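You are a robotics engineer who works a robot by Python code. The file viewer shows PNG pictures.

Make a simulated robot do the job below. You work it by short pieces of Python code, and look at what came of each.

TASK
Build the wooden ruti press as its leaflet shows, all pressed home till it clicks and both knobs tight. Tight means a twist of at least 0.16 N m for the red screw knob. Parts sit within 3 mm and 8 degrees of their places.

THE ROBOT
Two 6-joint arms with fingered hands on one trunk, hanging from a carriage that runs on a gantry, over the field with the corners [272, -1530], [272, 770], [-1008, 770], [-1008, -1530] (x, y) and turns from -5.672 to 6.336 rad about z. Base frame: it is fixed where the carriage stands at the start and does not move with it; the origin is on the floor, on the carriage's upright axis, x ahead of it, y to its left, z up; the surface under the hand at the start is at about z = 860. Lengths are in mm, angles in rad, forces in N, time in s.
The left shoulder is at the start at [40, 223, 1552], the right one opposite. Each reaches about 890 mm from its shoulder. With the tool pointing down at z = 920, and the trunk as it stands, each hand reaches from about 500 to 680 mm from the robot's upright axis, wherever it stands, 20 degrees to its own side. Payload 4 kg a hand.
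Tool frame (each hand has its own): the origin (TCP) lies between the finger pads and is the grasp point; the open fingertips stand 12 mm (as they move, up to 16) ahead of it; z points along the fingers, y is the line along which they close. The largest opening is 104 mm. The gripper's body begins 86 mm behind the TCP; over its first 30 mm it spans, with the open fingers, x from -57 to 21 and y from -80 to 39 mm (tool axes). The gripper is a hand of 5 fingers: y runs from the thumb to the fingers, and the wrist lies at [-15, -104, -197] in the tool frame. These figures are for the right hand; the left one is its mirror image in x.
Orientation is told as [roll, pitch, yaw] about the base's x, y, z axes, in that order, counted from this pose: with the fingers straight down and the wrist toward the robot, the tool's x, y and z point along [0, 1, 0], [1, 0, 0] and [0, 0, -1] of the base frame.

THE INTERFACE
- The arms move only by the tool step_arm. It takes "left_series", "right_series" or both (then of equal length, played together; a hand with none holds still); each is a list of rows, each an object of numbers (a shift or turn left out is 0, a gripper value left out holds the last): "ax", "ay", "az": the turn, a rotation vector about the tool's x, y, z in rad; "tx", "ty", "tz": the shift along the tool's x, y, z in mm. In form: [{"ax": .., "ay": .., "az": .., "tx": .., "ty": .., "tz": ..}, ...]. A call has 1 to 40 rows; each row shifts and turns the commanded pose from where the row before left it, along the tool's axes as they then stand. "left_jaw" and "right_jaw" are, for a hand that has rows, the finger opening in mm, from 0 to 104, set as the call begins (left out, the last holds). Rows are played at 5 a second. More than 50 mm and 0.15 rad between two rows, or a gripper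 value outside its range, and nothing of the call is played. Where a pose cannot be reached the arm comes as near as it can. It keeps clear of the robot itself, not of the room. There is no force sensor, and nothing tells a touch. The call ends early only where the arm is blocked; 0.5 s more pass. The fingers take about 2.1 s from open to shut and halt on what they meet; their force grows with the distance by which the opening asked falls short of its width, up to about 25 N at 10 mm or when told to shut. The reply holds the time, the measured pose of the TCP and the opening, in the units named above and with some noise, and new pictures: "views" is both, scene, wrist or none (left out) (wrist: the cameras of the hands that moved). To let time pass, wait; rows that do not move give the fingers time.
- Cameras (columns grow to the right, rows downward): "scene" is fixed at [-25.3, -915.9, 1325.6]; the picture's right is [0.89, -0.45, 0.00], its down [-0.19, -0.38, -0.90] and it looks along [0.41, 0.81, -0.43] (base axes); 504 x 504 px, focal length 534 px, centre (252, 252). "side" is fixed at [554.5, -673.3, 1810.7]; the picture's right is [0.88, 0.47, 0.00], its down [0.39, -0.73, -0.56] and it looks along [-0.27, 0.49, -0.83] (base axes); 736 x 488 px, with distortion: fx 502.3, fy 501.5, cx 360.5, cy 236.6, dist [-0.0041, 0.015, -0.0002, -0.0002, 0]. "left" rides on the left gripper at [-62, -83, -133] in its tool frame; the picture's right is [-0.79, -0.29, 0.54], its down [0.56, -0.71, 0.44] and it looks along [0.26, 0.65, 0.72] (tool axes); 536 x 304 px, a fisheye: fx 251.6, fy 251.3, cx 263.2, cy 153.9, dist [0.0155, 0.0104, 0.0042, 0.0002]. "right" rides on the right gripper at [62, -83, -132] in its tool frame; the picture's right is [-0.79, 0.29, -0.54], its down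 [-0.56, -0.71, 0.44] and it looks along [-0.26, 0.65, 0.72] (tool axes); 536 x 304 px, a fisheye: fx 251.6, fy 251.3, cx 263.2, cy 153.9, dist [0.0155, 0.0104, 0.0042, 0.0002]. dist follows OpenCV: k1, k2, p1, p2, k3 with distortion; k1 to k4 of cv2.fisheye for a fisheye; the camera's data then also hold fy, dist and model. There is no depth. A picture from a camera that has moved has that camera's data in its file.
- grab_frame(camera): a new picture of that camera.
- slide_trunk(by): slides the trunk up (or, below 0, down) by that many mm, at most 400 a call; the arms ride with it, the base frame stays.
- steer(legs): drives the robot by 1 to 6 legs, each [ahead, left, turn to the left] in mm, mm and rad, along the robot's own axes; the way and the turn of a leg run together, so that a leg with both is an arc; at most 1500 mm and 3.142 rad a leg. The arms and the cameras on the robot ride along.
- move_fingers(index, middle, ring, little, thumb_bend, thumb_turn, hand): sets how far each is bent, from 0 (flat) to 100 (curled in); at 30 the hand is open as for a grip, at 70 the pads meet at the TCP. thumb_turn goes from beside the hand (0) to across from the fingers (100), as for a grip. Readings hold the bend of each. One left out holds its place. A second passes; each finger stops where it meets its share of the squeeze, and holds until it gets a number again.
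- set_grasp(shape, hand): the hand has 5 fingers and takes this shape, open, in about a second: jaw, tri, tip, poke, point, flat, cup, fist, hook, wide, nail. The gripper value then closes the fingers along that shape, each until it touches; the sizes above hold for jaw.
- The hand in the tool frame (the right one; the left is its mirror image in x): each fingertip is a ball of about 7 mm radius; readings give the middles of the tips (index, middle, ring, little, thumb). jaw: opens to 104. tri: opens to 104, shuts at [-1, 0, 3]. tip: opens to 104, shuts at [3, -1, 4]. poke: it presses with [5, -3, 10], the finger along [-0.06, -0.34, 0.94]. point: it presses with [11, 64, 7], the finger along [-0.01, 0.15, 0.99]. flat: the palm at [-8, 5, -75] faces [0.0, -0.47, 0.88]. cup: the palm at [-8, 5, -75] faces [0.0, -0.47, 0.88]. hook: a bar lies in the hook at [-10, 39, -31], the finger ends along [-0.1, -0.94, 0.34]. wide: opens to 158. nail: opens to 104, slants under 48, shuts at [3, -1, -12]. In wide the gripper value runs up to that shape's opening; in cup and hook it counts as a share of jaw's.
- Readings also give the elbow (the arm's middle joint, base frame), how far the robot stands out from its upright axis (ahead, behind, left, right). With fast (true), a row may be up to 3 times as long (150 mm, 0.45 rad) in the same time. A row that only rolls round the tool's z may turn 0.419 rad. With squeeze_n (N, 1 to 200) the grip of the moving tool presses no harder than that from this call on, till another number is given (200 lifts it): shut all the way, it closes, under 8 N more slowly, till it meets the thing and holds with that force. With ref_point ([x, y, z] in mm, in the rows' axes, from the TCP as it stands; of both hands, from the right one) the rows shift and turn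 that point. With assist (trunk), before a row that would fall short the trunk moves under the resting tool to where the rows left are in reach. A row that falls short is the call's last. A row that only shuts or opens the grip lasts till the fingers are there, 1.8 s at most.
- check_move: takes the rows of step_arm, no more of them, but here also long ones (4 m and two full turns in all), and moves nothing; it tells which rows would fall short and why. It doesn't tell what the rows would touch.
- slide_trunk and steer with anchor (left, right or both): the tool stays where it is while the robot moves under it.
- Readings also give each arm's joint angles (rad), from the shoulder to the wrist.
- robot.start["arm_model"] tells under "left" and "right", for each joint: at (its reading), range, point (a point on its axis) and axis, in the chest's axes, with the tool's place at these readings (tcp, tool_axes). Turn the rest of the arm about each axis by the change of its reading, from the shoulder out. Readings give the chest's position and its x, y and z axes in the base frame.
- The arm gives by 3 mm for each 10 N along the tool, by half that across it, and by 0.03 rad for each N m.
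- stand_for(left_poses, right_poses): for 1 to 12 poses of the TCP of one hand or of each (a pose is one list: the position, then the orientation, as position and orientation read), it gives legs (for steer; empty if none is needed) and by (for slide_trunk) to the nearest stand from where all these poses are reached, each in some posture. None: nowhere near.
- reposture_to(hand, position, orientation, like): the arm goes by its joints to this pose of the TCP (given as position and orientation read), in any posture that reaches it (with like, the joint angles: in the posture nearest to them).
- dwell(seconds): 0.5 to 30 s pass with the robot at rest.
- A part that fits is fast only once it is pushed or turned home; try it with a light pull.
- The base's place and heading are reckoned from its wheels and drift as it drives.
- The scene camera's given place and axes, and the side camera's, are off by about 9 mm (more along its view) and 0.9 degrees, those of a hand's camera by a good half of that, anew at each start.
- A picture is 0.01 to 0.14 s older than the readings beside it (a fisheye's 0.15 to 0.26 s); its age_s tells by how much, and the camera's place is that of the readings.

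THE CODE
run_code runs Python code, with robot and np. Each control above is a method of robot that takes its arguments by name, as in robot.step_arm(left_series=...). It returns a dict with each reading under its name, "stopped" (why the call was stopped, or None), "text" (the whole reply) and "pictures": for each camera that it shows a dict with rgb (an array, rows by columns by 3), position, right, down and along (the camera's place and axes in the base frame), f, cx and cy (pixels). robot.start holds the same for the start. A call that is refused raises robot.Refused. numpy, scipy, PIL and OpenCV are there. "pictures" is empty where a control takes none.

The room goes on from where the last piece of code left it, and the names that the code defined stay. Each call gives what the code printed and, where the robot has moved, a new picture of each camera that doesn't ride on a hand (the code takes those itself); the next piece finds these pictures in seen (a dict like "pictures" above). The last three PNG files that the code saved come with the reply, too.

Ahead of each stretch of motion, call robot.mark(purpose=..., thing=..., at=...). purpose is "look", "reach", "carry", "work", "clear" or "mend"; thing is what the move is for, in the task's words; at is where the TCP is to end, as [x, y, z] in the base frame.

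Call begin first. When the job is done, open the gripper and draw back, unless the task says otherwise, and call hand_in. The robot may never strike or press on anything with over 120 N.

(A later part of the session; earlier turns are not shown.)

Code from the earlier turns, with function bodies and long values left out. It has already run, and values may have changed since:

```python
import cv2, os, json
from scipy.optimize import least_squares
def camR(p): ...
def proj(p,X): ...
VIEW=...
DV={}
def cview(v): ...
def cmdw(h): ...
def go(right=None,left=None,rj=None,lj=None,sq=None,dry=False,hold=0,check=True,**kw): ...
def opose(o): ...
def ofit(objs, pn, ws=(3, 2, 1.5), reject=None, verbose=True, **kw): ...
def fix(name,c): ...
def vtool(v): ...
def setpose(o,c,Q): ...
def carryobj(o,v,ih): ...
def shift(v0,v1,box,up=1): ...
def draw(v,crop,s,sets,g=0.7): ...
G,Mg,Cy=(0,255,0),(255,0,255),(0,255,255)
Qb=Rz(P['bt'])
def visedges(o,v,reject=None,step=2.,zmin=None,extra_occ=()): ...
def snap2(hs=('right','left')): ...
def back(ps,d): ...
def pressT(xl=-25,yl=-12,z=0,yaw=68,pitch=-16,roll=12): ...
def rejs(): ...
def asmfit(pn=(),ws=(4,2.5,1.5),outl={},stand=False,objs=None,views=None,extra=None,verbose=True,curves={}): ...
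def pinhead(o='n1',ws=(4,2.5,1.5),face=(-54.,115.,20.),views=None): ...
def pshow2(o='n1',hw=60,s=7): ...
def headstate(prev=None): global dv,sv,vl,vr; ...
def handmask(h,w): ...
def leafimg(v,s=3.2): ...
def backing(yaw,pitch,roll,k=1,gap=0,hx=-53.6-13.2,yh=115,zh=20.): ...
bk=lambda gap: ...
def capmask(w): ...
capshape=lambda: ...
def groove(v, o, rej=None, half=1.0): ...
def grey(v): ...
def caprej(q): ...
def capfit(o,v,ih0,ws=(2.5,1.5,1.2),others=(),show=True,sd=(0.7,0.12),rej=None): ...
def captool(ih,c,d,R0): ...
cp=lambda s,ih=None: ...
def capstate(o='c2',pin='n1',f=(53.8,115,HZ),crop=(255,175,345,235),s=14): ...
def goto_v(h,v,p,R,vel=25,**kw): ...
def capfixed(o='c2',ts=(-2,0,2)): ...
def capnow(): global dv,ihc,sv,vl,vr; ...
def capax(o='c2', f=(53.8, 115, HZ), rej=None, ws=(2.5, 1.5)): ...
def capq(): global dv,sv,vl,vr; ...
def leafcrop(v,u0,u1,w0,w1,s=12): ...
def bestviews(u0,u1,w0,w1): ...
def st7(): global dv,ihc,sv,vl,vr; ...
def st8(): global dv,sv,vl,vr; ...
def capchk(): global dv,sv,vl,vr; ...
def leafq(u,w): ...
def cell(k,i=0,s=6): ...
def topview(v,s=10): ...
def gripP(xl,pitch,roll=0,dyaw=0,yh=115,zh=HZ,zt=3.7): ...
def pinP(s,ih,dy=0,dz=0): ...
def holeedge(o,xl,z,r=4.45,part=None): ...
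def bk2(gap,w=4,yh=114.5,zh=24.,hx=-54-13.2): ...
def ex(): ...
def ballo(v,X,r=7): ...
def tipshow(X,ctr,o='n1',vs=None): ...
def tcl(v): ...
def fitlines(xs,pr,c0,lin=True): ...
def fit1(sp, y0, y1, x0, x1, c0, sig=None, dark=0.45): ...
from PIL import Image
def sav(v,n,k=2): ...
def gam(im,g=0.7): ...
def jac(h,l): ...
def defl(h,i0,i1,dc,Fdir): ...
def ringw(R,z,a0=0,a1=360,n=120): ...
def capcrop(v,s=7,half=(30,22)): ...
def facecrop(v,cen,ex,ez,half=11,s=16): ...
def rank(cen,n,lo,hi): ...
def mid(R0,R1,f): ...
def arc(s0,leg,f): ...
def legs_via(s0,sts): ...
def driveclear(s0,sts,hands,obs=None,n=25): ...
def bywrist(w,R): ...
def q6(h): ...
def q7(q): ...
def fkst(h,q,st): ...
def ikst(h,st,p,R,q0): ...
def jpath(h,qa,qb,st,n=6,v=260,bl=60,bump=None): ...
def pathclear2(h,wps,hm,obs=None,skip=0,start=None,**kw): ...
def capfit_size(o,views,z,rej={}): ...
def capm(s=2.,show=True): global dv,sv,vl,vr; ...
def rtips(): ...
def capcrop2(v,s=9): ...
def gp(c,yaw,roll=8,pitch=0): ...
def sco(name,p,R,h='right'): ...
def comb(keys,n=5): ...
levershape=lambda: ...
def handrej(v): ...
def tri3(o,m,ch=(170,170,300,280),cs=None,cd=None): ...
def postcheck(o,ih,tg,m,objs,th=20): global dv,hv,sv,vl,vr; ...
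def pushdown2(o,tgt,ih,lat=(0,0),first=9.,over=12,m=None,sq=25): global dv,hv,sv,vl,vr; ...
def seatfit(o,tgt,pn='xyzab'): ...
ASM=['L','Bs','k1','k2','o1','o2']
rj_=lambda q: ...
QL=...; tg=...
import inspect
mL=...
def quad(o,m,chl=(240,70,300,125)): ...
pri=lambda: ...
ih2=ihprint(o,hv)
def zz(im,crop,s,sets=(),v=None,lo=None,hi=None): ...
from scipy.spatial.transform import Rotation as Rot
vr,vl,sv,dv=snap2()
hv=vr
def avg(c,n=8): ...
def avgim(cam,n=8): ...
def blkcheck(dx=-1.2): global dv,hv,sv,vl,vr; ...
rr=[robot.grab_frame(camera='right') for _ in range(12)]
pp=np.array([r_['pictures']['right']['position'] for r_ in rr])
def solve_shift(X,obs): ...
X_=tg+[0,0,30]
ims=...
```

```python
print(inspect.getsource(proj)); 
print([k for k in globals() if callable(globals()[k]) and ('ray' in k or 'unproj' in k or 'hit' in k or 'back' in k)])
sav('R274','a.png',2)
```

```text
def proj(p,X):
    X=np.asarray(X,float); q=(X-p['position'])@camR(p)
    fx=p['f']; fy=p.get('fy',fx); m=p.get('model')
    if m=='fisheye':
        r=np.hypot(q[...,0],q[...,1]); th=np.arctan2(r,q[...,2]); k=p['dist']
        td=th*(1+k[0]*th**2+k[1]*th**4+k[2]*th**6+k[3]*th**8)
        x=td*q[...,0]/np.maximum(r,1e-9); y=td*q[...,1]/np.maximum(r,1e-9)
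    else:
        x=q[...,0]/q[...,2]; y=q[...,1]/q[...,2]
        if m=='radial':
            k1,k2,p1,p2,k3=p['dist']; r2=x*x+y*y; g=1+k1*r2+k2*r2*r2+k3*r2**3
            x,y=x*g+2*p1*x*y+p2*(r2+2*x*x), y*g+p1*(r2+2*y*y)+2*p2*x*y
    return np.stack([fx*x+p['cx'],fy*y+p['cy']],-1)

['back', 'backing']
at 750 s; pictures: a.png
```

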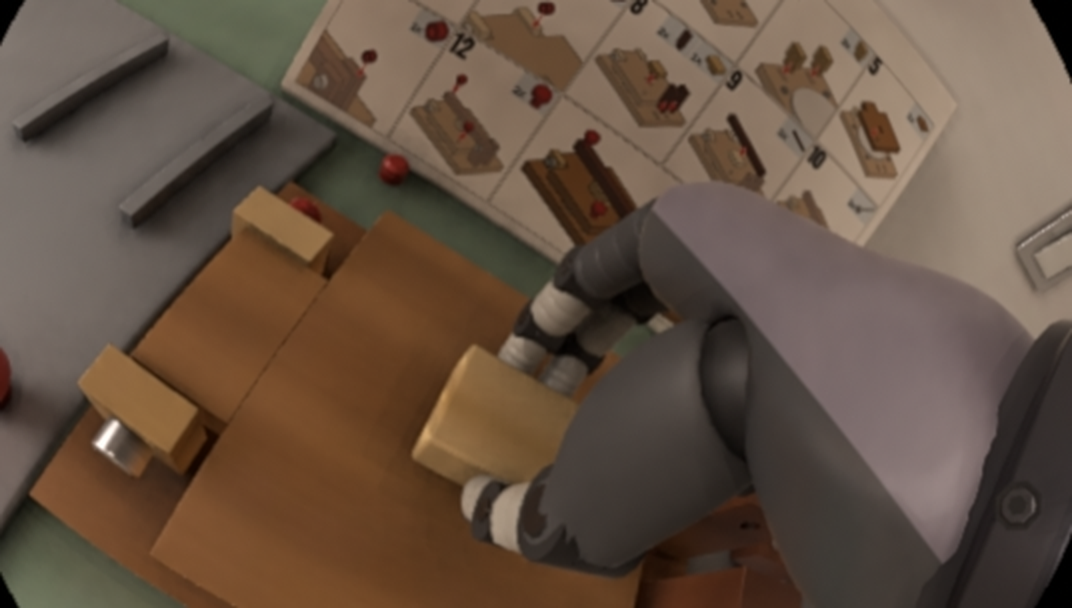

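```python
def bray(p,uv):
    def f(x): return proj(p,(p['position']+camR(p)@np.array([np.sin(x[0])*np.cos(x[1]),np.sin(x[1]),np.cos(x[0])*np.cos(x[1])])*100)[None])[0]-uv
    x=least_squares(f,[(uv[0]-p['cx'])/p['f'],(uv[1]-p['cy'])/p['f']]).x
    return camR(p)@np.array([np.sin(x[0])*np.cos(x[1]),np.sin(x[1]),np.cos(x[0])*np.cos(x[1])])
def relpose(v0,v1,feats,hw=7):
    p0=cview(v0); X=[];U=[]
    nl=np.cross([0,1,0],[151,0,261.]); nl/=np.linalg.norm(nl)
    a=cv2.cvtColor(p0['rgb'],cv2.COLOR_RGB2GRAY); b=cv2.cvtColor(cview(v1)['rgb'],cv2.COLOR_RGB2GRAY)
    b=np.clip(b.astype(float)*a.mean()/b.mean(),0,255).astype(np.uint8)
    pts=np.array([f_[0] for f_ in feats],np.float32).reshape(-1,1,2)
    q,st,er=cv2.calcOpticalFlowPyrLK(a,b,pts,None,winSize=(2*hw+1,2*hw+1),maxLevel=2,criteria=(3,60,0.001))
    for (uv,z),q_ in zip(feats,q[:,0]):
        d=bray(p0,np.array(uv,float)); o_=p0['position']
        t=((np.array([592,0,863.])-o_)@nl)/(d@nl) if z=='leaf' else (778-o_[0])/d[0] if z=='wall' else (z-o_[2])/d[2]
        X.append(o_+t*d); U.append(q_)
    X=np.array(X);U=np.array(U); T0,R0=vtool(v0)
    def f(x):
        Rr=Rot.from_rotvec(x[3:]).as_matrix(); return (proj(p0,(X-T0-x[:3])@Rr+T0)-U).ravel()
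    s=least_squares(f,np.zeros(6),loss='soft_l1',f_scale=0.15); cov=np.linalg.inv(s.jac.T@s.jac)*np.mean(s.fun**2)
    print('dTCP',s.x[:3].round(2),'+-',np.sqrt(np.diag(cov))[:3].round(2),'drot',s.x[3:].round(4),'rms',np.sqrt(np.mean(s.fun**2)).round(2)); return s.x
ft=[((82,20),879),((9,64),879),((135,52),879),((63,105),879),((166,69),867),((196,84),868),((151,103),925),((131,94),945),((165,117),945),((117,106),945),((55,174),945),((41,191),945),((99,204),945),((56,220),925),((77,276),919),((192,107),919),((17,247),887),((374,263),951),((515,140),'wall'),((510,125),'wall'),((477,52),'leaf')]+[(u_,'leaf') for u_ in [(185,28),(218,15),(231,23),(270,47),(295,69),(299,104),(262,82),(207,55),(248,84),(341,20),(367,40),(368,60),(380,86),(397,68),(409,78),(397,28),(411,28),(437,33),(438,55),(430,103),(461,61),(338,60),(300,28),(273,5),(143,42)]]
x1=relpose('R274','R273',ft); x2=relpose('R274','R270',ft)
for n_ in ('R270','R273','R274'): print(n_,vtool(n_)[0].round(2),Rot.from_matrix(vtool(n_)[1]@vtool('R274')[1].T).as_rotvec().round(4))
```

```text
dTCP [-0.79 -0.38  4.85] +- [0.06 0.07 0.13] drot [0.004 0.006 0.   ] rms 0.18
dTCP [ 1.44 -0.54  7.96] +- [0.46 0.6  1.4 ] drot [ 0.023  0.013 -0.014] rms 0.87
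R270 [417.72  31.79 961.08] [ 0.023  0.015 -0.015]
R273 [414.93  32.2  958.08] [ 0.003  0.006 -0.001]
R274 [415.81  32.51 952.64] [0. 0. 0.]
at 750 s; pictures: none, as the robot has not moved
```

```python
g_=lambda n_:VIEW[n_]['p']['rgb'].astype(float)[...,1]
def dimg(a,b,crop,s,k=4):
    x0,y0,x1,y1=crop; A_=a[y0:y1,x0:x1]; B_=b[y0:y1,x0:x1]; d=(B_*A_.mean()/B_.mean()-A_)*k+128
    return cv2.resize(d.clip(0,255).astype(np.uint8),None,fx=s,fy=s,interpolation=cv2.INTER_CUBIC)
cr=(195,150,315,280)
Image.fromarray(np.hstack([dimg(g_('R270'),g_('R273'),cr,6),dimg(g_('R273'),g_('R274'),cr,6)])).save('a.png')
for bx in [(230,165,246,181),(200,220,216,236),(240,172,250,186),(282,192,292,208),(215,230,230,243),(212,190,226,210)]:
    print(bx,shift('R270','R273',bx),shift('R273','R274',bx))
a=zz(VIEW['R273']['p']['rgb'],(198,165,262,245),11); b=zz(VIEW['R274']['p']['rgb'],(198,165,262,245),11); Image.fromarray(np.hstack([a,b])).save('b.png')
```

```text
(230, 165, 246, 181) [0.03 0.05 0.97 1.68] [-0.78 -0.09  0.93  7.76]
(200, 220, 216, 236) [-0.12 -0.04  1.03 -3.02] [-0.62 -0.49  1.13 -1.45]
(240, 172, 250, 186) [0.06 0.04 0.96 1.82] [0.04 0.07 0.91 8.88]
(282, 192, 292, 208) [ 0.04 -0.25  0.83 11.22] [0.05 0.05 1.03 2.71]
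(215, 230, 230, 243) [ 0.07 -0.04  1.1  -5.33] [-0.01  0.09  1.07 -0.26]
(212, 190, 226, 210) [ 0.06 -0.    0.96  5.93] [-0.17  0.07  1.11 -1.42]
at 750 s; pictures: a.png, b.png
```

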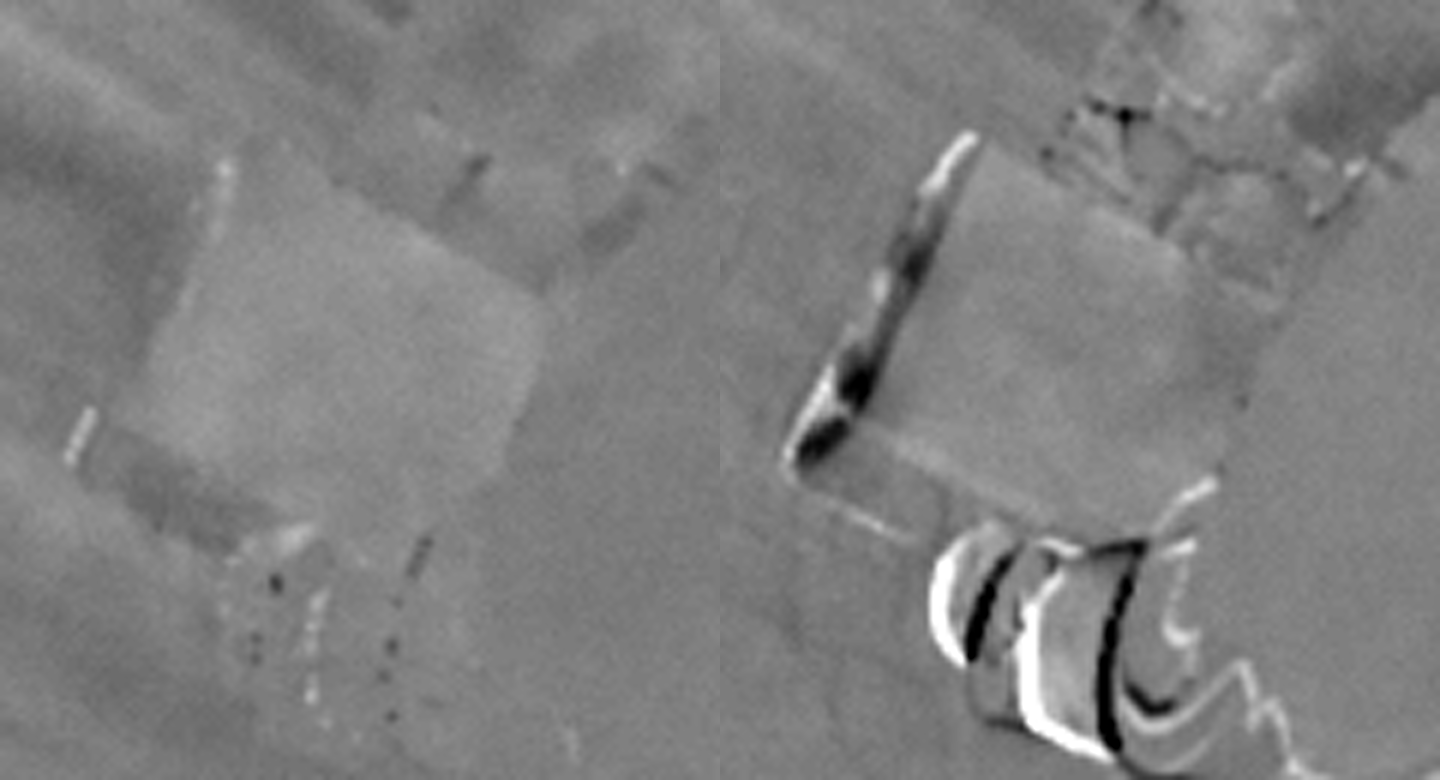

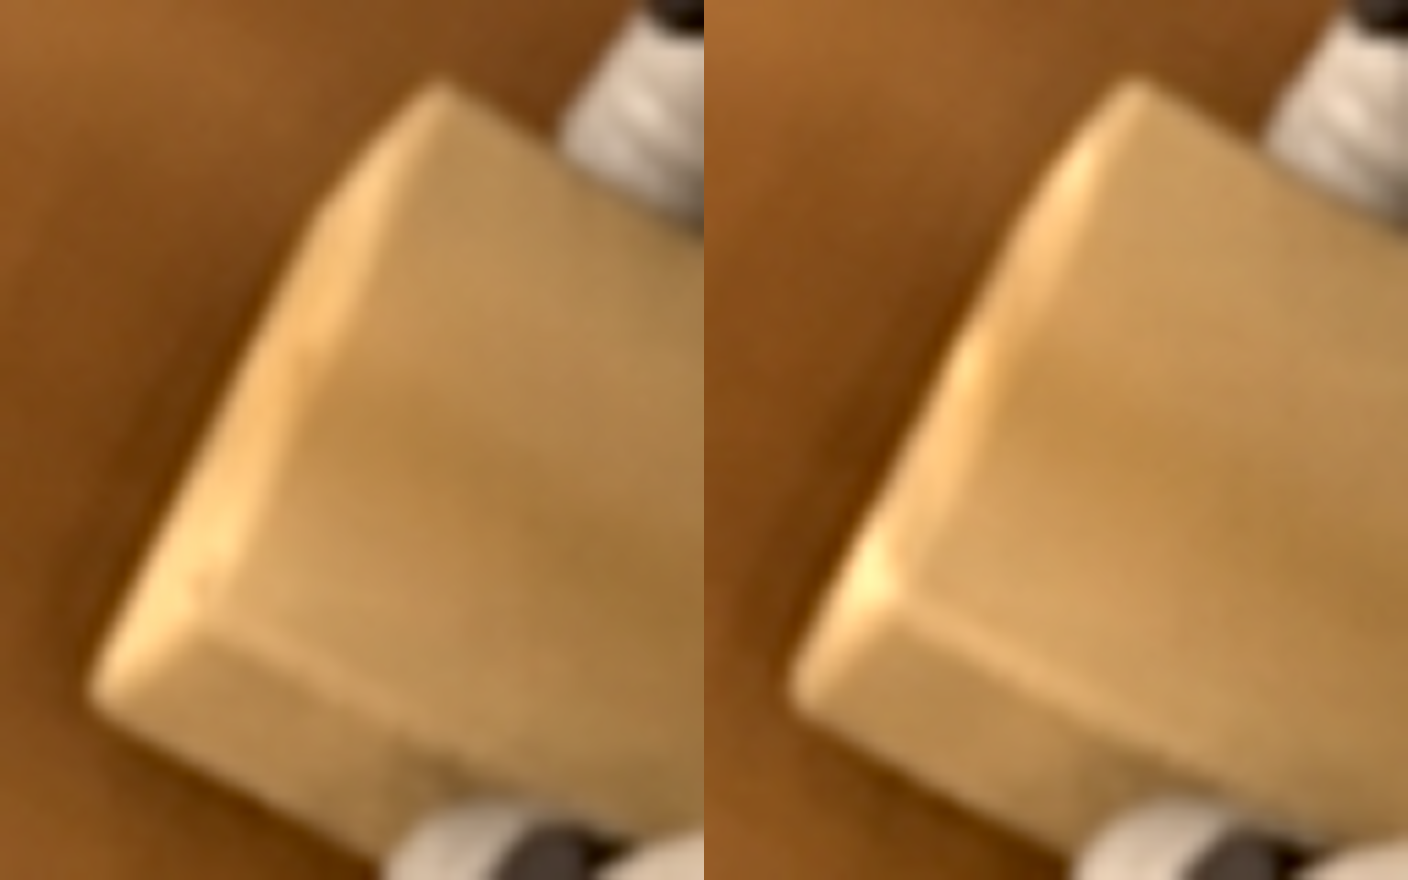

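```python
cc,CC=cmdw('right'); robot.mark(purpose='mend',thing='yellow block',at=[float(x) for x in cc+[0,1.8,5.5]])
go(right=[(cc+[0,0.2,5.0],CC,15,0.5),(cc+[-0.3,1.8,5.5],Rot.from_rotvec([0.008,0,0]).as_matrix()@CC,8)])
def blk2():
    global vr,vl,sv,dv,hv
    vr,vl,sv,dv=snap2(); hv=vr; carryobj('g',hv,ih2); asmfit(ws=(3,2,1.5),objs=ASM,verbose=False); carryobj('g',hv,ih2)
    c,Q=opose('g'); print('rigid end',((c+Q@[0,0,-18]+[-1.2,0,0]-tg)@Qb).round(2),'rot',Rot.from_matrix(QL.T@Q).as_rotvec().round(3),'err',(vtool(hv)[0]-cmdw('right')[0]).round(1))
    relpose('R274',vr,ft)
    for bx in [(230,165,246,181),(200,220,216,236)]: print(bx,shift('R273',vr,bx))
    aL=avgim('left',10); aS=avgim('scene',10)
    print('S col238',aS[196:210,237:240,0].mean(1).round(0)); print('L col269',aL[104:118,268:271,0].mean(1).round(0)); print('L row110',aL[109:112,262:276,0].mean(0).round(0))
    a=zz(aL,(254,94,284,120),24); b=zz(aS,(222,186,252,212),24); Image.fromarray(np.hstack([a,b])).save('a.png')
blk2()
for n_ in ('L273','L274'): print(n_,VIEW[n_]['p']['rgb'][104:118,268:271,0].mean(1).round(0))
```

```text
r t=750.6 pos [413.9  35.1 954.3] err [ 1.8 -0.1 -0.4] roterr [-0.08  0.02 -0.09] w 34.1 chest 1580
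rigid end [ 0.42  0.22 -0.91] rot [ 0.     0.006 -0.004] err [ 3.2 -1.7 -1.5]
dTCP [-0.57  0.97  0.65] +- [0.05 0.06 0.12] drot [-0.001  0.002  0.001] rms 0.16
(230, 165, 246, 181) [-0.11  0.11  0.98  0.99]
(200, 220, 216, 236) [  0.14   0.43   1.2  -12.24]
S col238 [78. 79. 80. 80. 53. 26. 28. 33. 34. 24. 32. 67. 76. 78.]
L col269 [142. 141. 138. 128. 107.  88.  83.  83.  82.  77.  67.  62.  64.  67.]
L row110 [51. 50. 49. 52. 64. 80. 85. 85. 84. 84. 80. 68. 63. 67.]
L273 [139. 123. 111. 106. 106. 106. 102.  84.  60.  49.  59.  67.  71.  73.]
L274 [143. 143. 139. 126. 109.  98.  95.  95.  94.  85.  67.  63.  66.  69.]
at 751 s; pictures: scene, side, a.png
```

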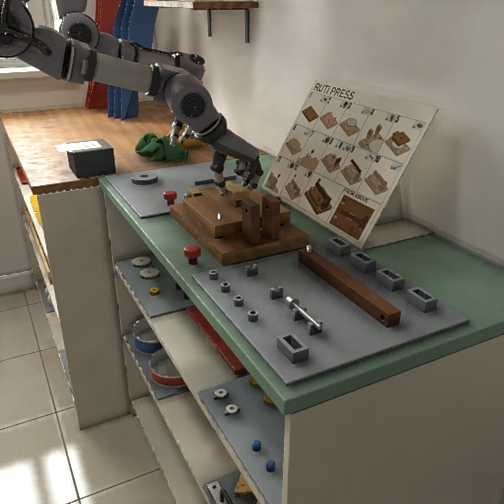

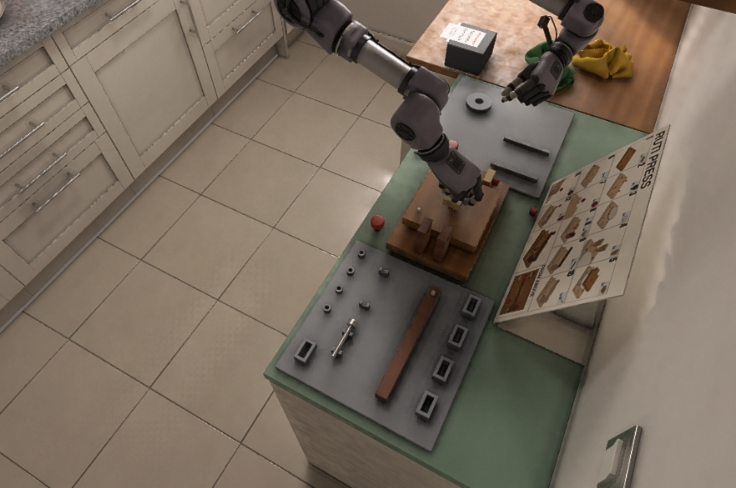

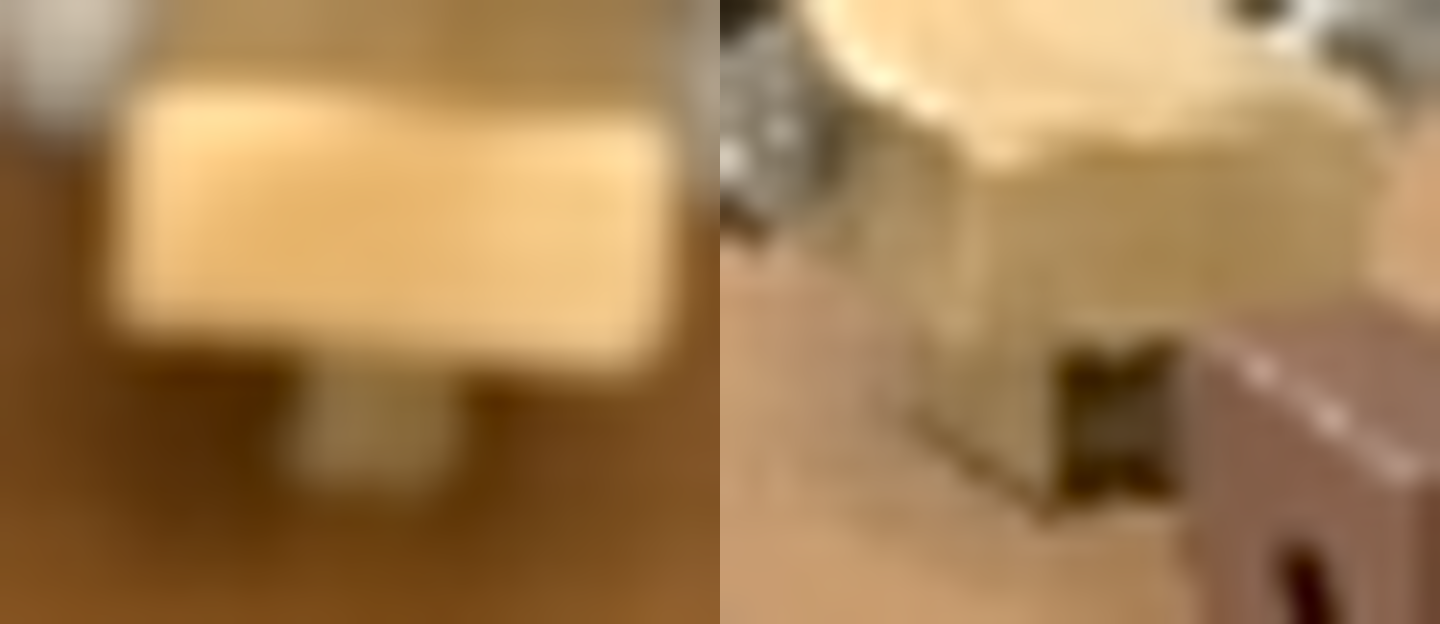

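```python
cc,CC=cmdw('right'); robot.mark(purpose='carry',thing='yellow block',at=[float(x) for x in cc+[0,0,-8]])
go(right=[(cc+[0,0,-8],CC,12)]); blk2()
```

```text
r t=751.7 pos [412.8  34.9 945.3] err [ 0.7 -0.3 -1.4] roterr [-0.08  0.02 -0.09] w 34.0 chest 1580
rigid end [-0.17  1.31 -8.22] rot [ 0.011  0.006 -0.006] err [ 2.6 -1.  -0.8]
dTCP [-0.72  1.81 -6.22] +- [0.22 0.26 0.64] drot [0.01  0.008 0.001] rms 0.72
(230, 165, 246, 181) [-0.04  0.08  0.97  2.29]
(200, 220, 216, 236) [ 0.11  0.05  1.18 -9.02]
S col238 [75. 75. 73. 74. 70. 65. 65. 65. 46. 15. 19. 54. 61. 61.]
L col269 [142. 140. 139. 137. 135. 134. 128. 112.  95.  82.  70.  61.  59.  61.]
L row110 [113. 114. 116. 118. 120. 122. 123. 124. 126. 127. 129. 131. 133. 136.]
at 752 s; pictures: scene, side, a.png
```

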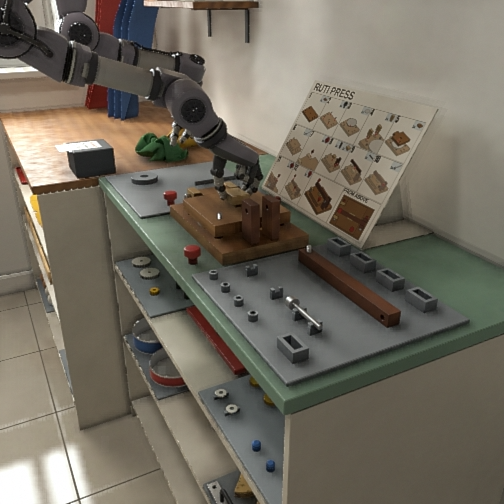

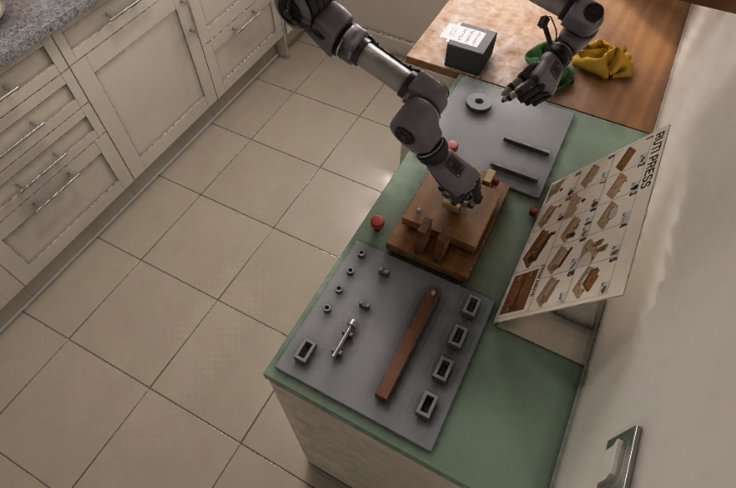

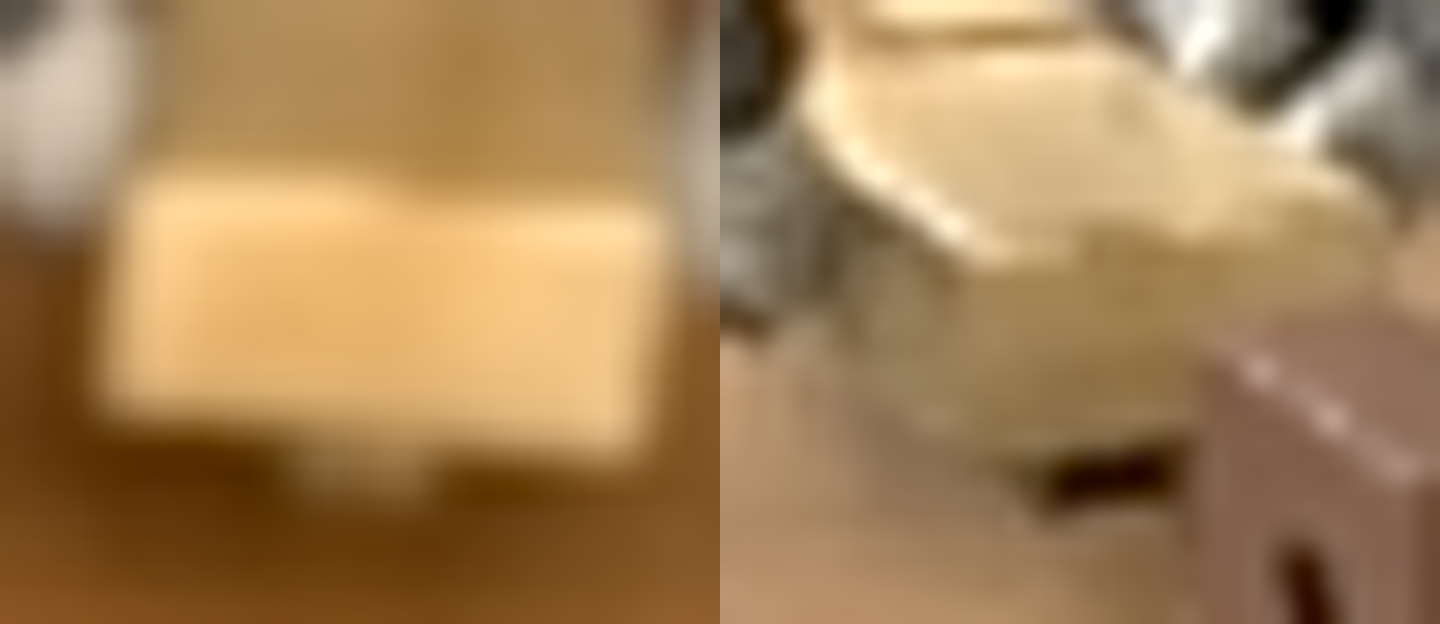

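```python
cc,CC=cmdw('right'); robot.mark(purpose='work',thing='yellow block',at=[float(x) for x in cc+[0,0,-9.5]])
go(right=[(cc+[0,-0.5,-9.5],CC,22,2),(cc+[-1,-0.5,-21.5],CC,16)],sq=25)
vr,vl,sv,dv=snap2(); hv=vr; asmfit(ws=(3,2,1.5),verbose=False); carryobj('g',hv,ih2); print('rigid',(opose('g')[0]-tg).round(1),'err',(vtool(hv)[0]-cmdw('right')[0]).round(1))
setpose('g',tg,QL); quad('g',mL); vP=(vr,vl,sv,dv)
```

```text
r t=753.5 pos [413.4  33.2 933.8] err [ 2.3 -1.5  8.6] roterr [-0.19 -0.21 -0.1 ] w 31.9 chest 1580
rigid [ 2.2  0.1 -2.7] err [ 4.5 -1.5  8.3]
at 754 s; pictures: scene, side, a.png
```

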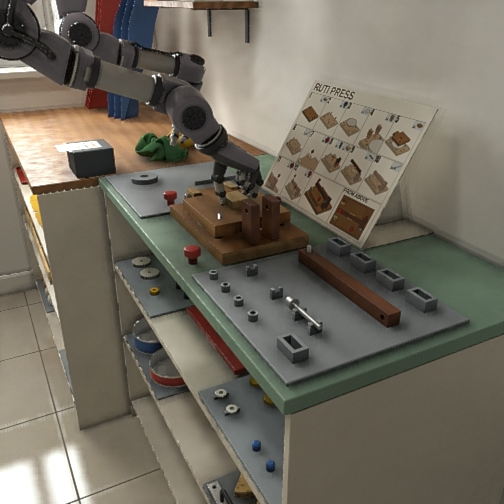

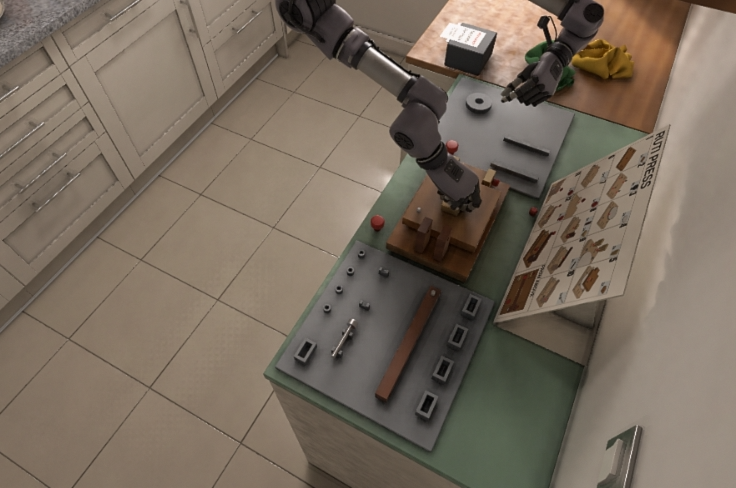

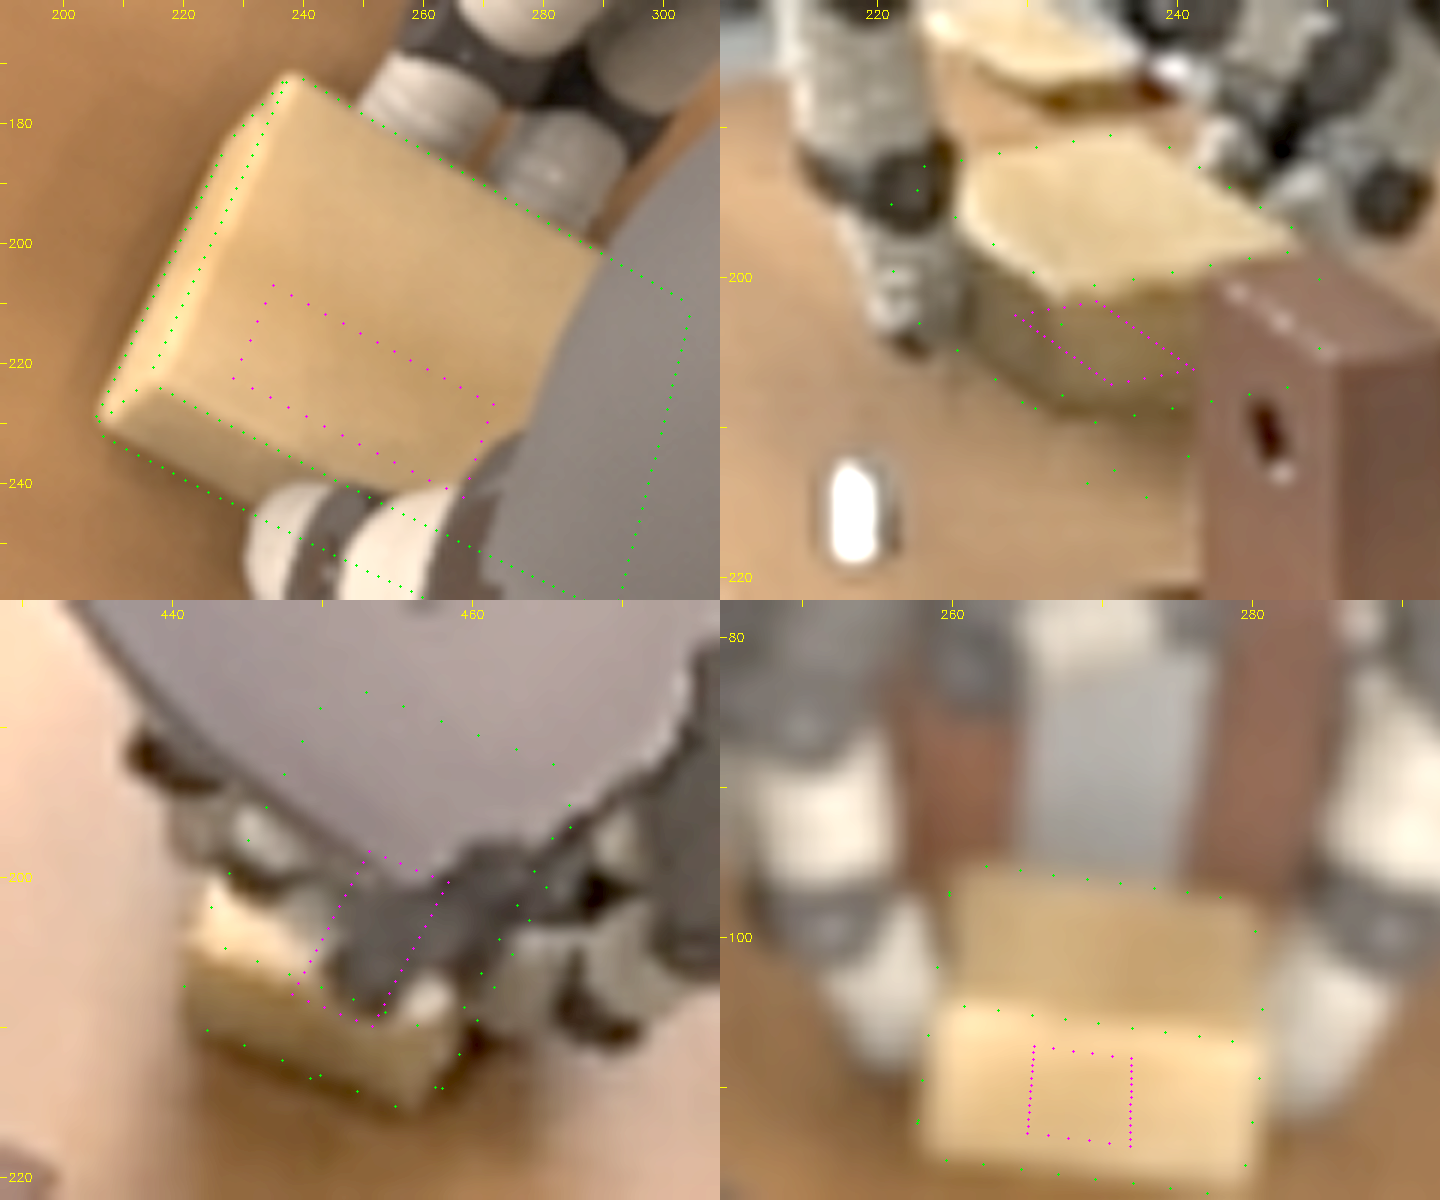

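```python
cc,CC=cmdw('right'); robot.mark(purpose='work',thing='yellow block',at=[float(x) for x in cc+[1,0,16]])
go(right=[(cc+[1,0,16],CC,25)])
vr,vl,sv,dv=snap2(); hv=vr
print('block L',shift(vP[1],vl,(256,97,283,118)),'lid edge L',shift(vP[1],vl,(285,120,325,150)))
print('block S',shift(vP[2],sv,(226,192,241,208)),'stud S',shift(vP[2],sv,(213,209,224,222)),'lid front S',shift(vP[2],sv,(205,222,240,236)))
print('block D',shift(vP[3],dv,(440,203,458,216)),'stud D',shift(vP[3],dv,(412,202,426,218)))
print('inhand',shift(vP[0],vr,(230,165,246,181)),shift(vP[0],vr,(200,220,216,236)))
a=zz(VIEW[vP[2]]['p']['rgb'],(175,180,275,250),7); b=zz(VIEW[sv]['p']['rgb'],(175,180,275,250),7)
a2=zz(VIEW[vP[1]]['p']['rgb'],(225,85,325,155),7); b2=zz(VIEW[vl]['p']['rgb'],(225,85,325,155),7)
Image.fromarray(np.vstack([np.hstack([a,b]),np.hstack([a2,b2])])).save('a.png')
```

```text
r t=754.8 pos [411.9  34.9 939.3] err [-0.2  0.2 -1.9] roterr [-0.03  0.14 -0.09] w 30.3 chest 1580
block L [ 0.66 -0.45  0.94  3.49] lid edge L [ 0.06  0.06  1.02 -2.57]
block S [ 0.12 -1.09  0.91  8.15] stud S [-0.88 -1.23  0.84  8.55] lid front S [ 0.    0.04  1.04 -0.82]
block D [ 0.15 -0.54  0.88  6.62] stud D [ 0.21 -2.34  0.77 12.51]
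inhand [ 0.02  0.05  1.04 -1.  ] [-0.04 -0.09  1.04 -1.13]
at 755 s; pictures: scene, side, a.png
```

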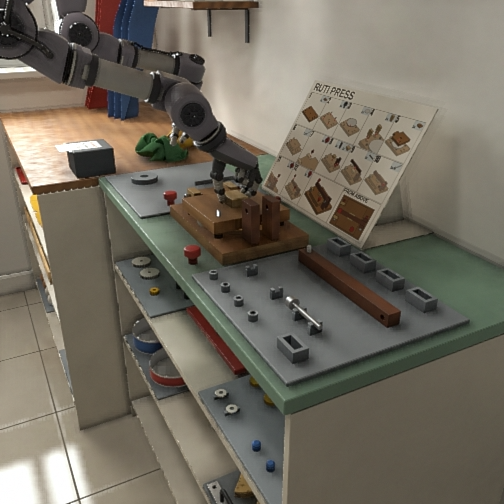

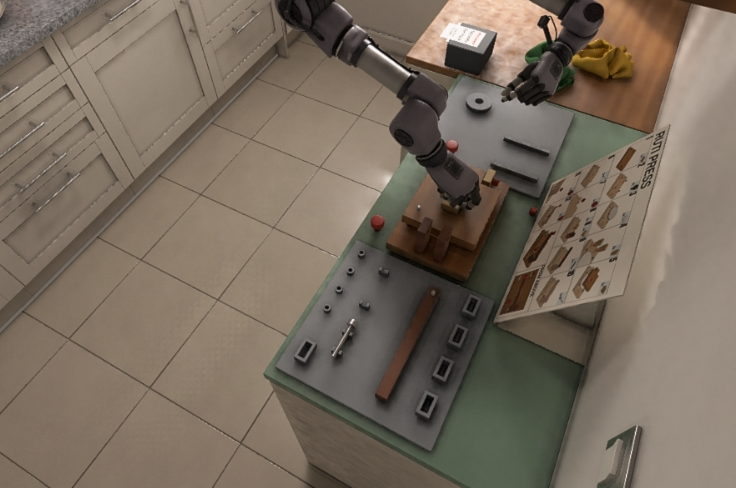

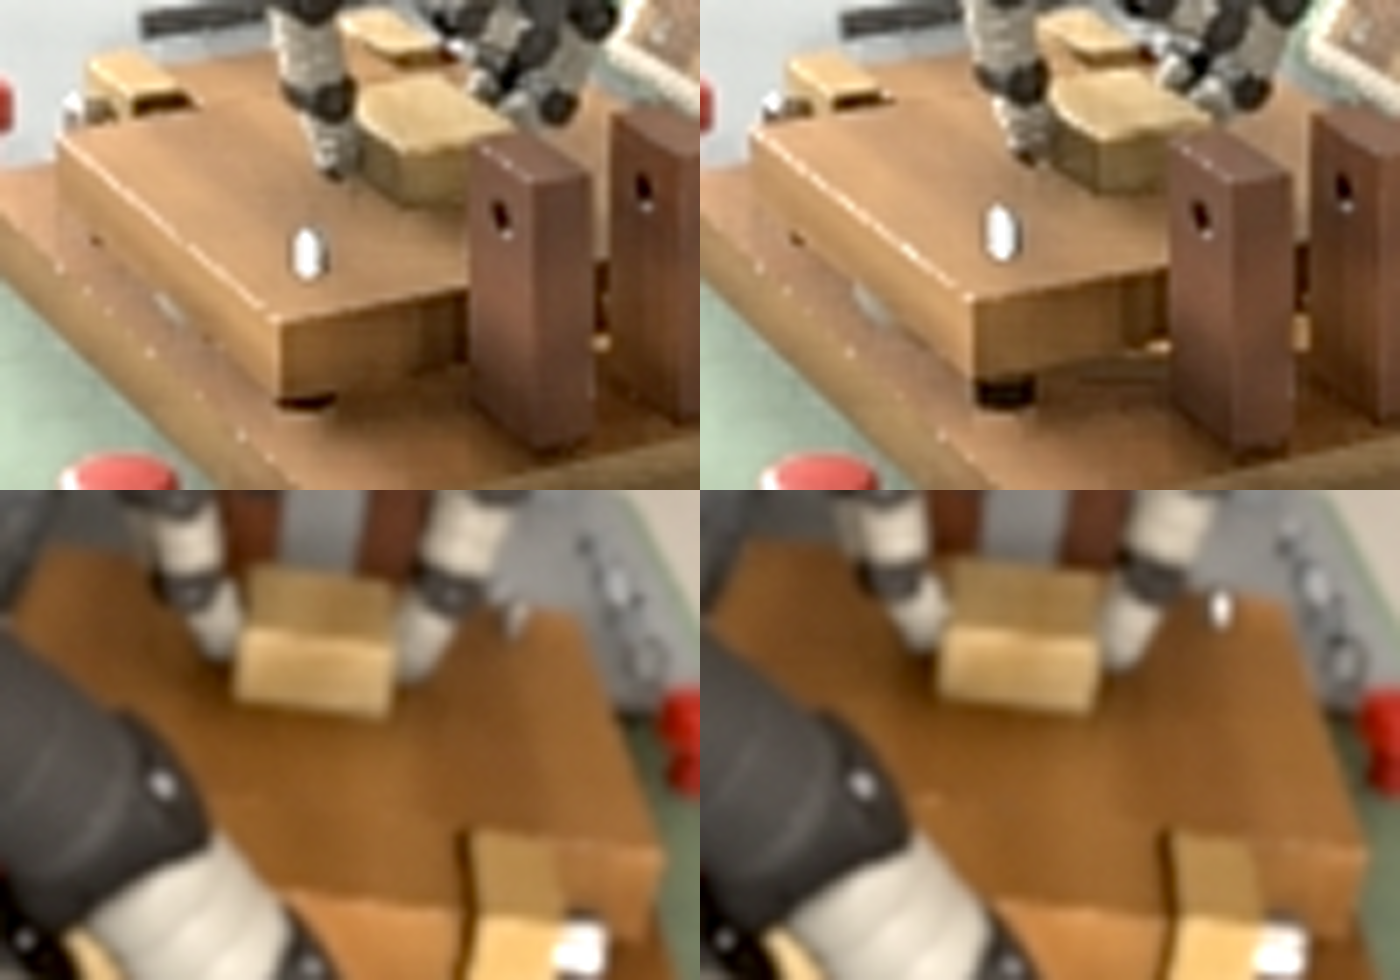

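```python
c,Q=opose('v'); pts=np.array([c+Q@[0,-111,12],c+Q@[0,0,12],c+Q@[0,108,24]]); L_=[]
for k,V_ in VIEW.items():
    if V_['cam'] in('right','left'):
        try: p_=cview(k)
        except Exception: continue
        u=proj(p_,pts); d=np.linalg.norm(pts-p_['position'],axis=1); fw=(pts-p_['position'])@camR(p_)[:,2]
        ok=(u[:,0]>20)&(u[:,0]<516)&(u[:,1]>5)&(u[:,1]<300)&(fw>0)
        if ok[0] and d[0]<420: L_.append((k,V_['stand'],ok.astype(int).tolist(),d.round(0).tolist(),u[0].round(0).tolist(),p_['position'].round(0).tolist()))
for l_ in L_[-45:]: print(l_)
```

```text
('R0', 0, [1, 1, 1], [371.0, 358.0, 367.0], [209.0, 247.0], [358.0, -305.0, 1223.0])
('R1', 0, [1, 1, 1], [370.0, 349.0, 354.0], [261.0, 140.0], [225.0, -281.0, 1139.0])
('R2', 0, [1, 1, 0], [321.0, 295.0, 302.0], [289.0, 89.0], [218.0, -276.0, 1049.0])
('R3', 0, [1, 0, 0], [288.0, 299.0, 340.0], [174.0, 13.0], [214.0, -375.0, 1029.0])
('R4', 0, [1, 1, 1], [340.0, 345.0, 376.0], [198.0, 69.0], [202.0, -364.0, 1099.0])
('R14', 1, [1, 1, 0], [409.0, 314.0, 228.0], [416.0, 230.0], [553.0, -39.0, 1041.0])
('R41', 3, [1, 1, 0], [234.0, 181.0, 179.0], [181.0, 34.0], [337.0, -249.0, 1006.0])
('R42', 3, [1, 0, 0], [221.0, 164.0, 164.0], [198.0, 21.0], [340.0, -249.0, 984.0])
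('R43', 3, [1, 0, 0], [220.0, 164.0, 165.0], [196.0, 19.0], [339.0, -250.0, 983.0])
('R44', 3, [1, 1, 0], [254.0, 195.0, 181.0], [189.0, 42.0], [335.0, -228.0, 1016.0])
('R77', 5, [1, 1, 1], [285.0, 301.0, 343.0], [225.0, 183.0], [315.0, -389.0, 1125.0])
('R78', 5, [1, 1, 1], [232.0, 250.0, 301.0], [248.0, 156.0], [314.0, -386.0, 1061.0])
('R79', 5, [1, 1, 1], [326.0, 341.0, 377.0], [213.0, 198.0], [315.0, -390.0, 1172.0])
('R141', 9, [1, 1, 1], [420.0, 331.0, 254.0], [489.0, 247.0], [332.0, -49.0, 1065.0])
('R143', 9, [1, 1, 1], [420.0, 331.0, 253.0], [489.0, 247.0], [332.0, -47.0, 1063.0])
('R145', 9, [1, 1, 1], [418.0, 330.0, 252.0], [491.0, 246.0], [331.0, -50.0, 1063.0])
('R147', 9, [1, 1, 1], [417.0, 329.0, 252.0], [490.0, 245.0], [329.0, -52.0, 1063.0])
('R149', 9, [1, 1, 1], [420.0, 331.0, 254.0], [492.0, 244.0], [329.0, -48.0, 1062.0])
('R151', 9, [1, 1, 1], [420.0, 331.0, 254.0], [492.0, 244.0], [329.0, -48.0, 1062.0])
('R153', 9, [1, 1, 1], [418.0, 330.0, 253.0], [490.0, 244.0], [328.0, -51.0, 1063.0])
('R155', 9, [1, 1, 1], [418.0, 330.0, 253.0], [490.0, 244.0], [328.0, -51.0, 1063.0])
('R157', 9, [1, 1, 1], [377.0, 311.0, 268.0], [374.0, 218.0], [267.0, -144.0, 1074.0])
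('R158', 9, [1, 1, 1], [357.0, 285.0, 238.0], [405.0, 208.0], [266.0, -140.0, 1025.0])
('R159', 9, [1, 1, 1], [357.0, 284.0, 237.0], [406.0, 208.0], [266.0, -139.0, 1023.0])
('R160', 9, [1, 1, 1], [379.0, 311.0, 266.0], [379.0, 218.0], [266.0, -138.0, 1069.0])
('L241', 14, [1, 1, 1], [261.0, 336.0, 422.0], [281.0, 294.0], [665.0, -549.0, 942.0])
('L242', 14, [1, 1, 1], [248.0, 325.0, 414.0], [261.0, 292.0], [657.0, -546.0, 922.0])
('L243', 14, [1, 1, 1], [248.0, 325.0, 414.0], [259.0, 293.0], [658.0, -545.0, 920.0])
('R252', 16, [1, 1, 1], [303.0, 280.0, 288.0], [197.0, 192.0], [395.0, -287.0, 1152.0])
('R253', 16, [1, 1, 0], [266.0, 235.0, 242.0], [209.0, 166.0], [392.0, -278.0, 1104.0])
('R260', 16, [1, 0, 0], [296.0, 269.0, 274.0], [285.0, 235.0], [561.0, -277.0, 1127.0])
('R261', 16, [1, 0, 0], [277.0, 249.0, 257.0], [296.0, 234.0], [564.0, -281.0, 1105.0])
('R268', 16, [1, 0, 0], [207.0, 215.0, 263.0], [61.0, 182.0], [374.0, -363.0, 1064.0])
('R269', 16, [1, 0, 0], [187.0, 196.0, 248.0], [56.0, 169.0], [375.0, -362.0, 1042.0])
at 755 s; pictures: none, as the robot has not moved
```

```python
vs=['R1','R41','R77','R78','R158','R252','R253','R268','R269','L243','L242']
ims=[]
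for v_ in vs[:9]+['L243',sv,dv]:
    u=proj(cview(v_),(c+Q@[0,-111,12])[None])[0].astype(int); r_=50 if v_[0] in 'RL' else 25; cr=(max(u[0]-r_,0),max(u[1]-r_,0)); cr=(cr[0],cr[1],cr[0]+2*r_,cr[1]+2*r_)
    if cr[3]>cview(v_)['rgb'].shape[0]: d_=cr[3]-cview(v_)['rgb'].shape[0]; cr=(cr[0],cr[1]-d_,cr[2],cr[3]-d_)
    im=draw(v_,cr,4 if r_==50 else 8,[(visedges('v',v_)()[0],G)]); cv2.putText(im,v_,(5,390),0,0.8,(255,255,0),2); ims.append(im[:400,:400])
Image.fromarray(np.vstack([np.hstack(ims[i:i+4]) for i in (0,4,8)])).save('a.png')
```

```text
at 755 s; pictures: a.png
```

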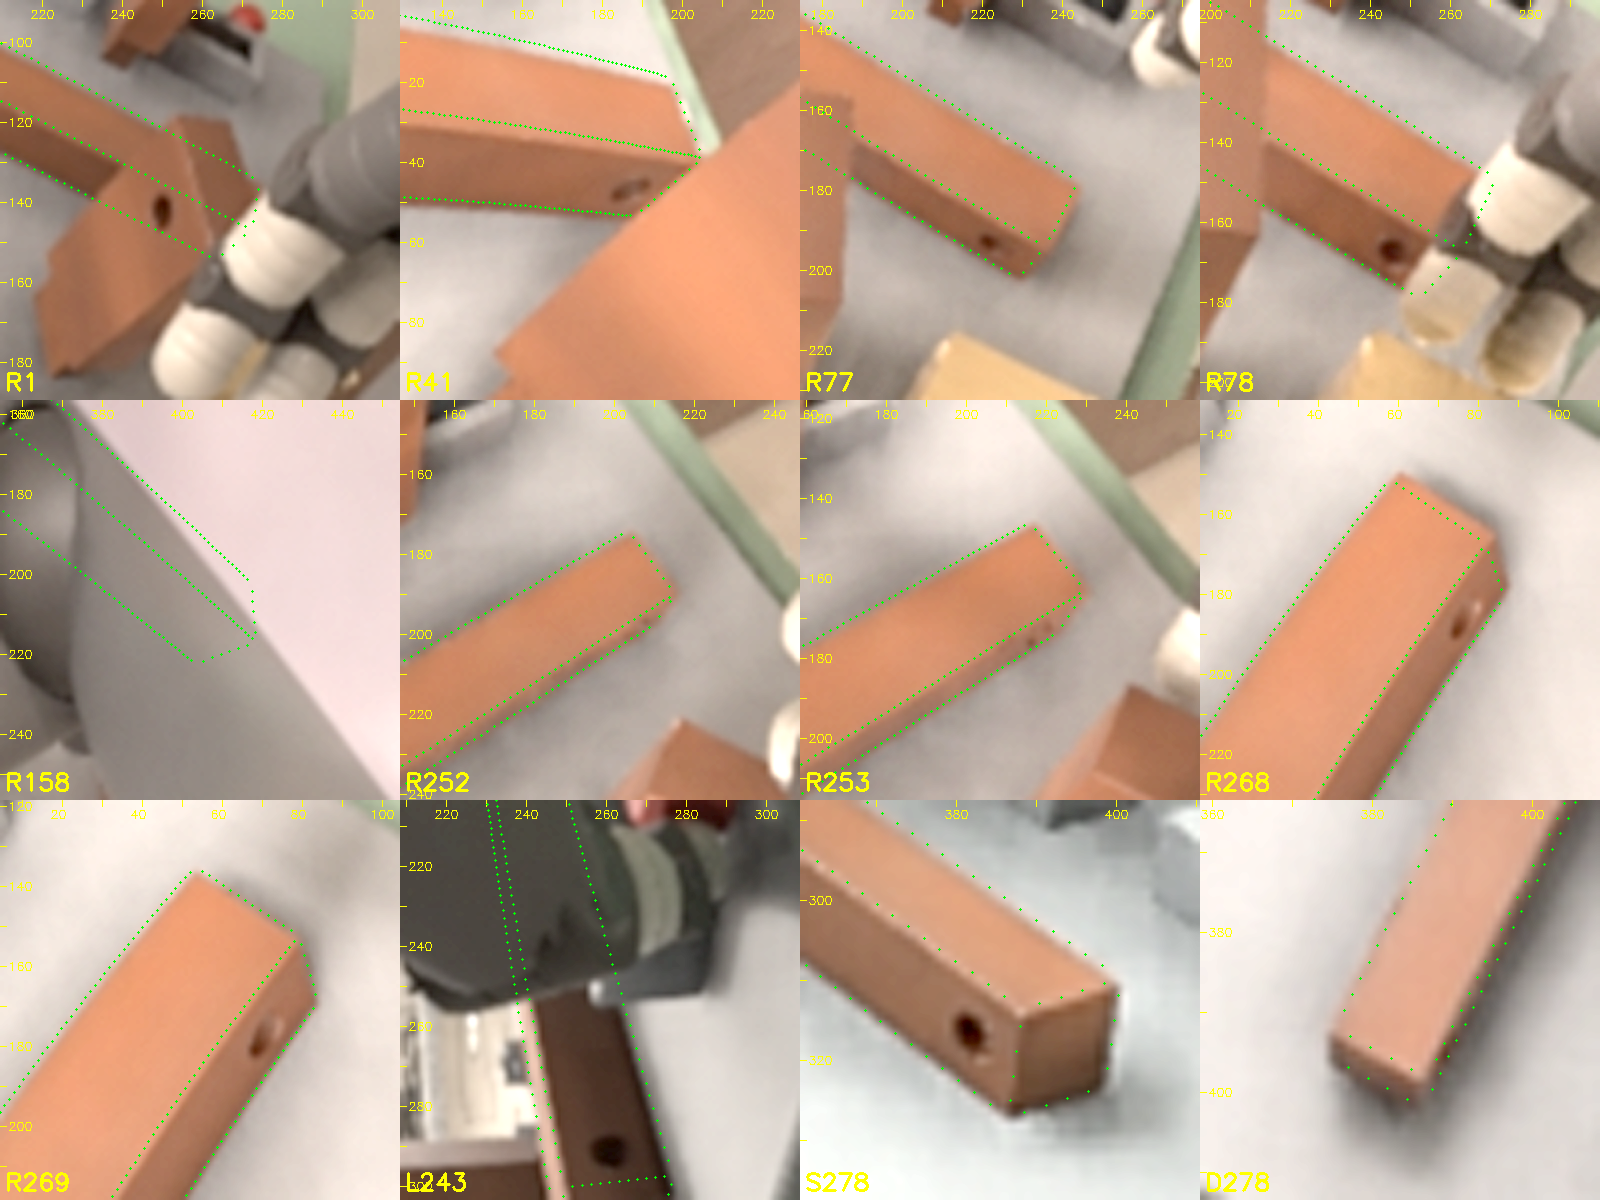

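```python
fix('Sv','scene'); fix('Dv','side')
for w_ in (2,1.5):
    ofit({'v':['Sv','Dv']},['v.x','v.y','v.t','vl','vw'],ws=(w_,))
a=draw('Sv',(285,235,415,335),7,[(visedges('v','Sv')()[0],G)]); b=draw('Dv',(365,275,455,415),5,[(visedges('v','Dv')()[0],G)])
Image.fromarray(np.hstack([a,b])).save('a.png')
```

```text
n 256 med px 0.21 v.x=457.2(0.072) v.y=-293.2(0.27) v.t=-0.00274(0.00099) vl=127.1(0.27) vw=11.3(0.072)
{'v@Sv': 127, 'v@Dv': 124}
n 254 med px 0.20 v.x=457.2(0.072) v.y=-293.4(0.26) v.t=-0.0031(0.001) vl=127.0(0.27) vw=11.3(0.072)
{'v@Sv': 125, 'v@Dv': 124}
at 755 s; pictures: a.png
```

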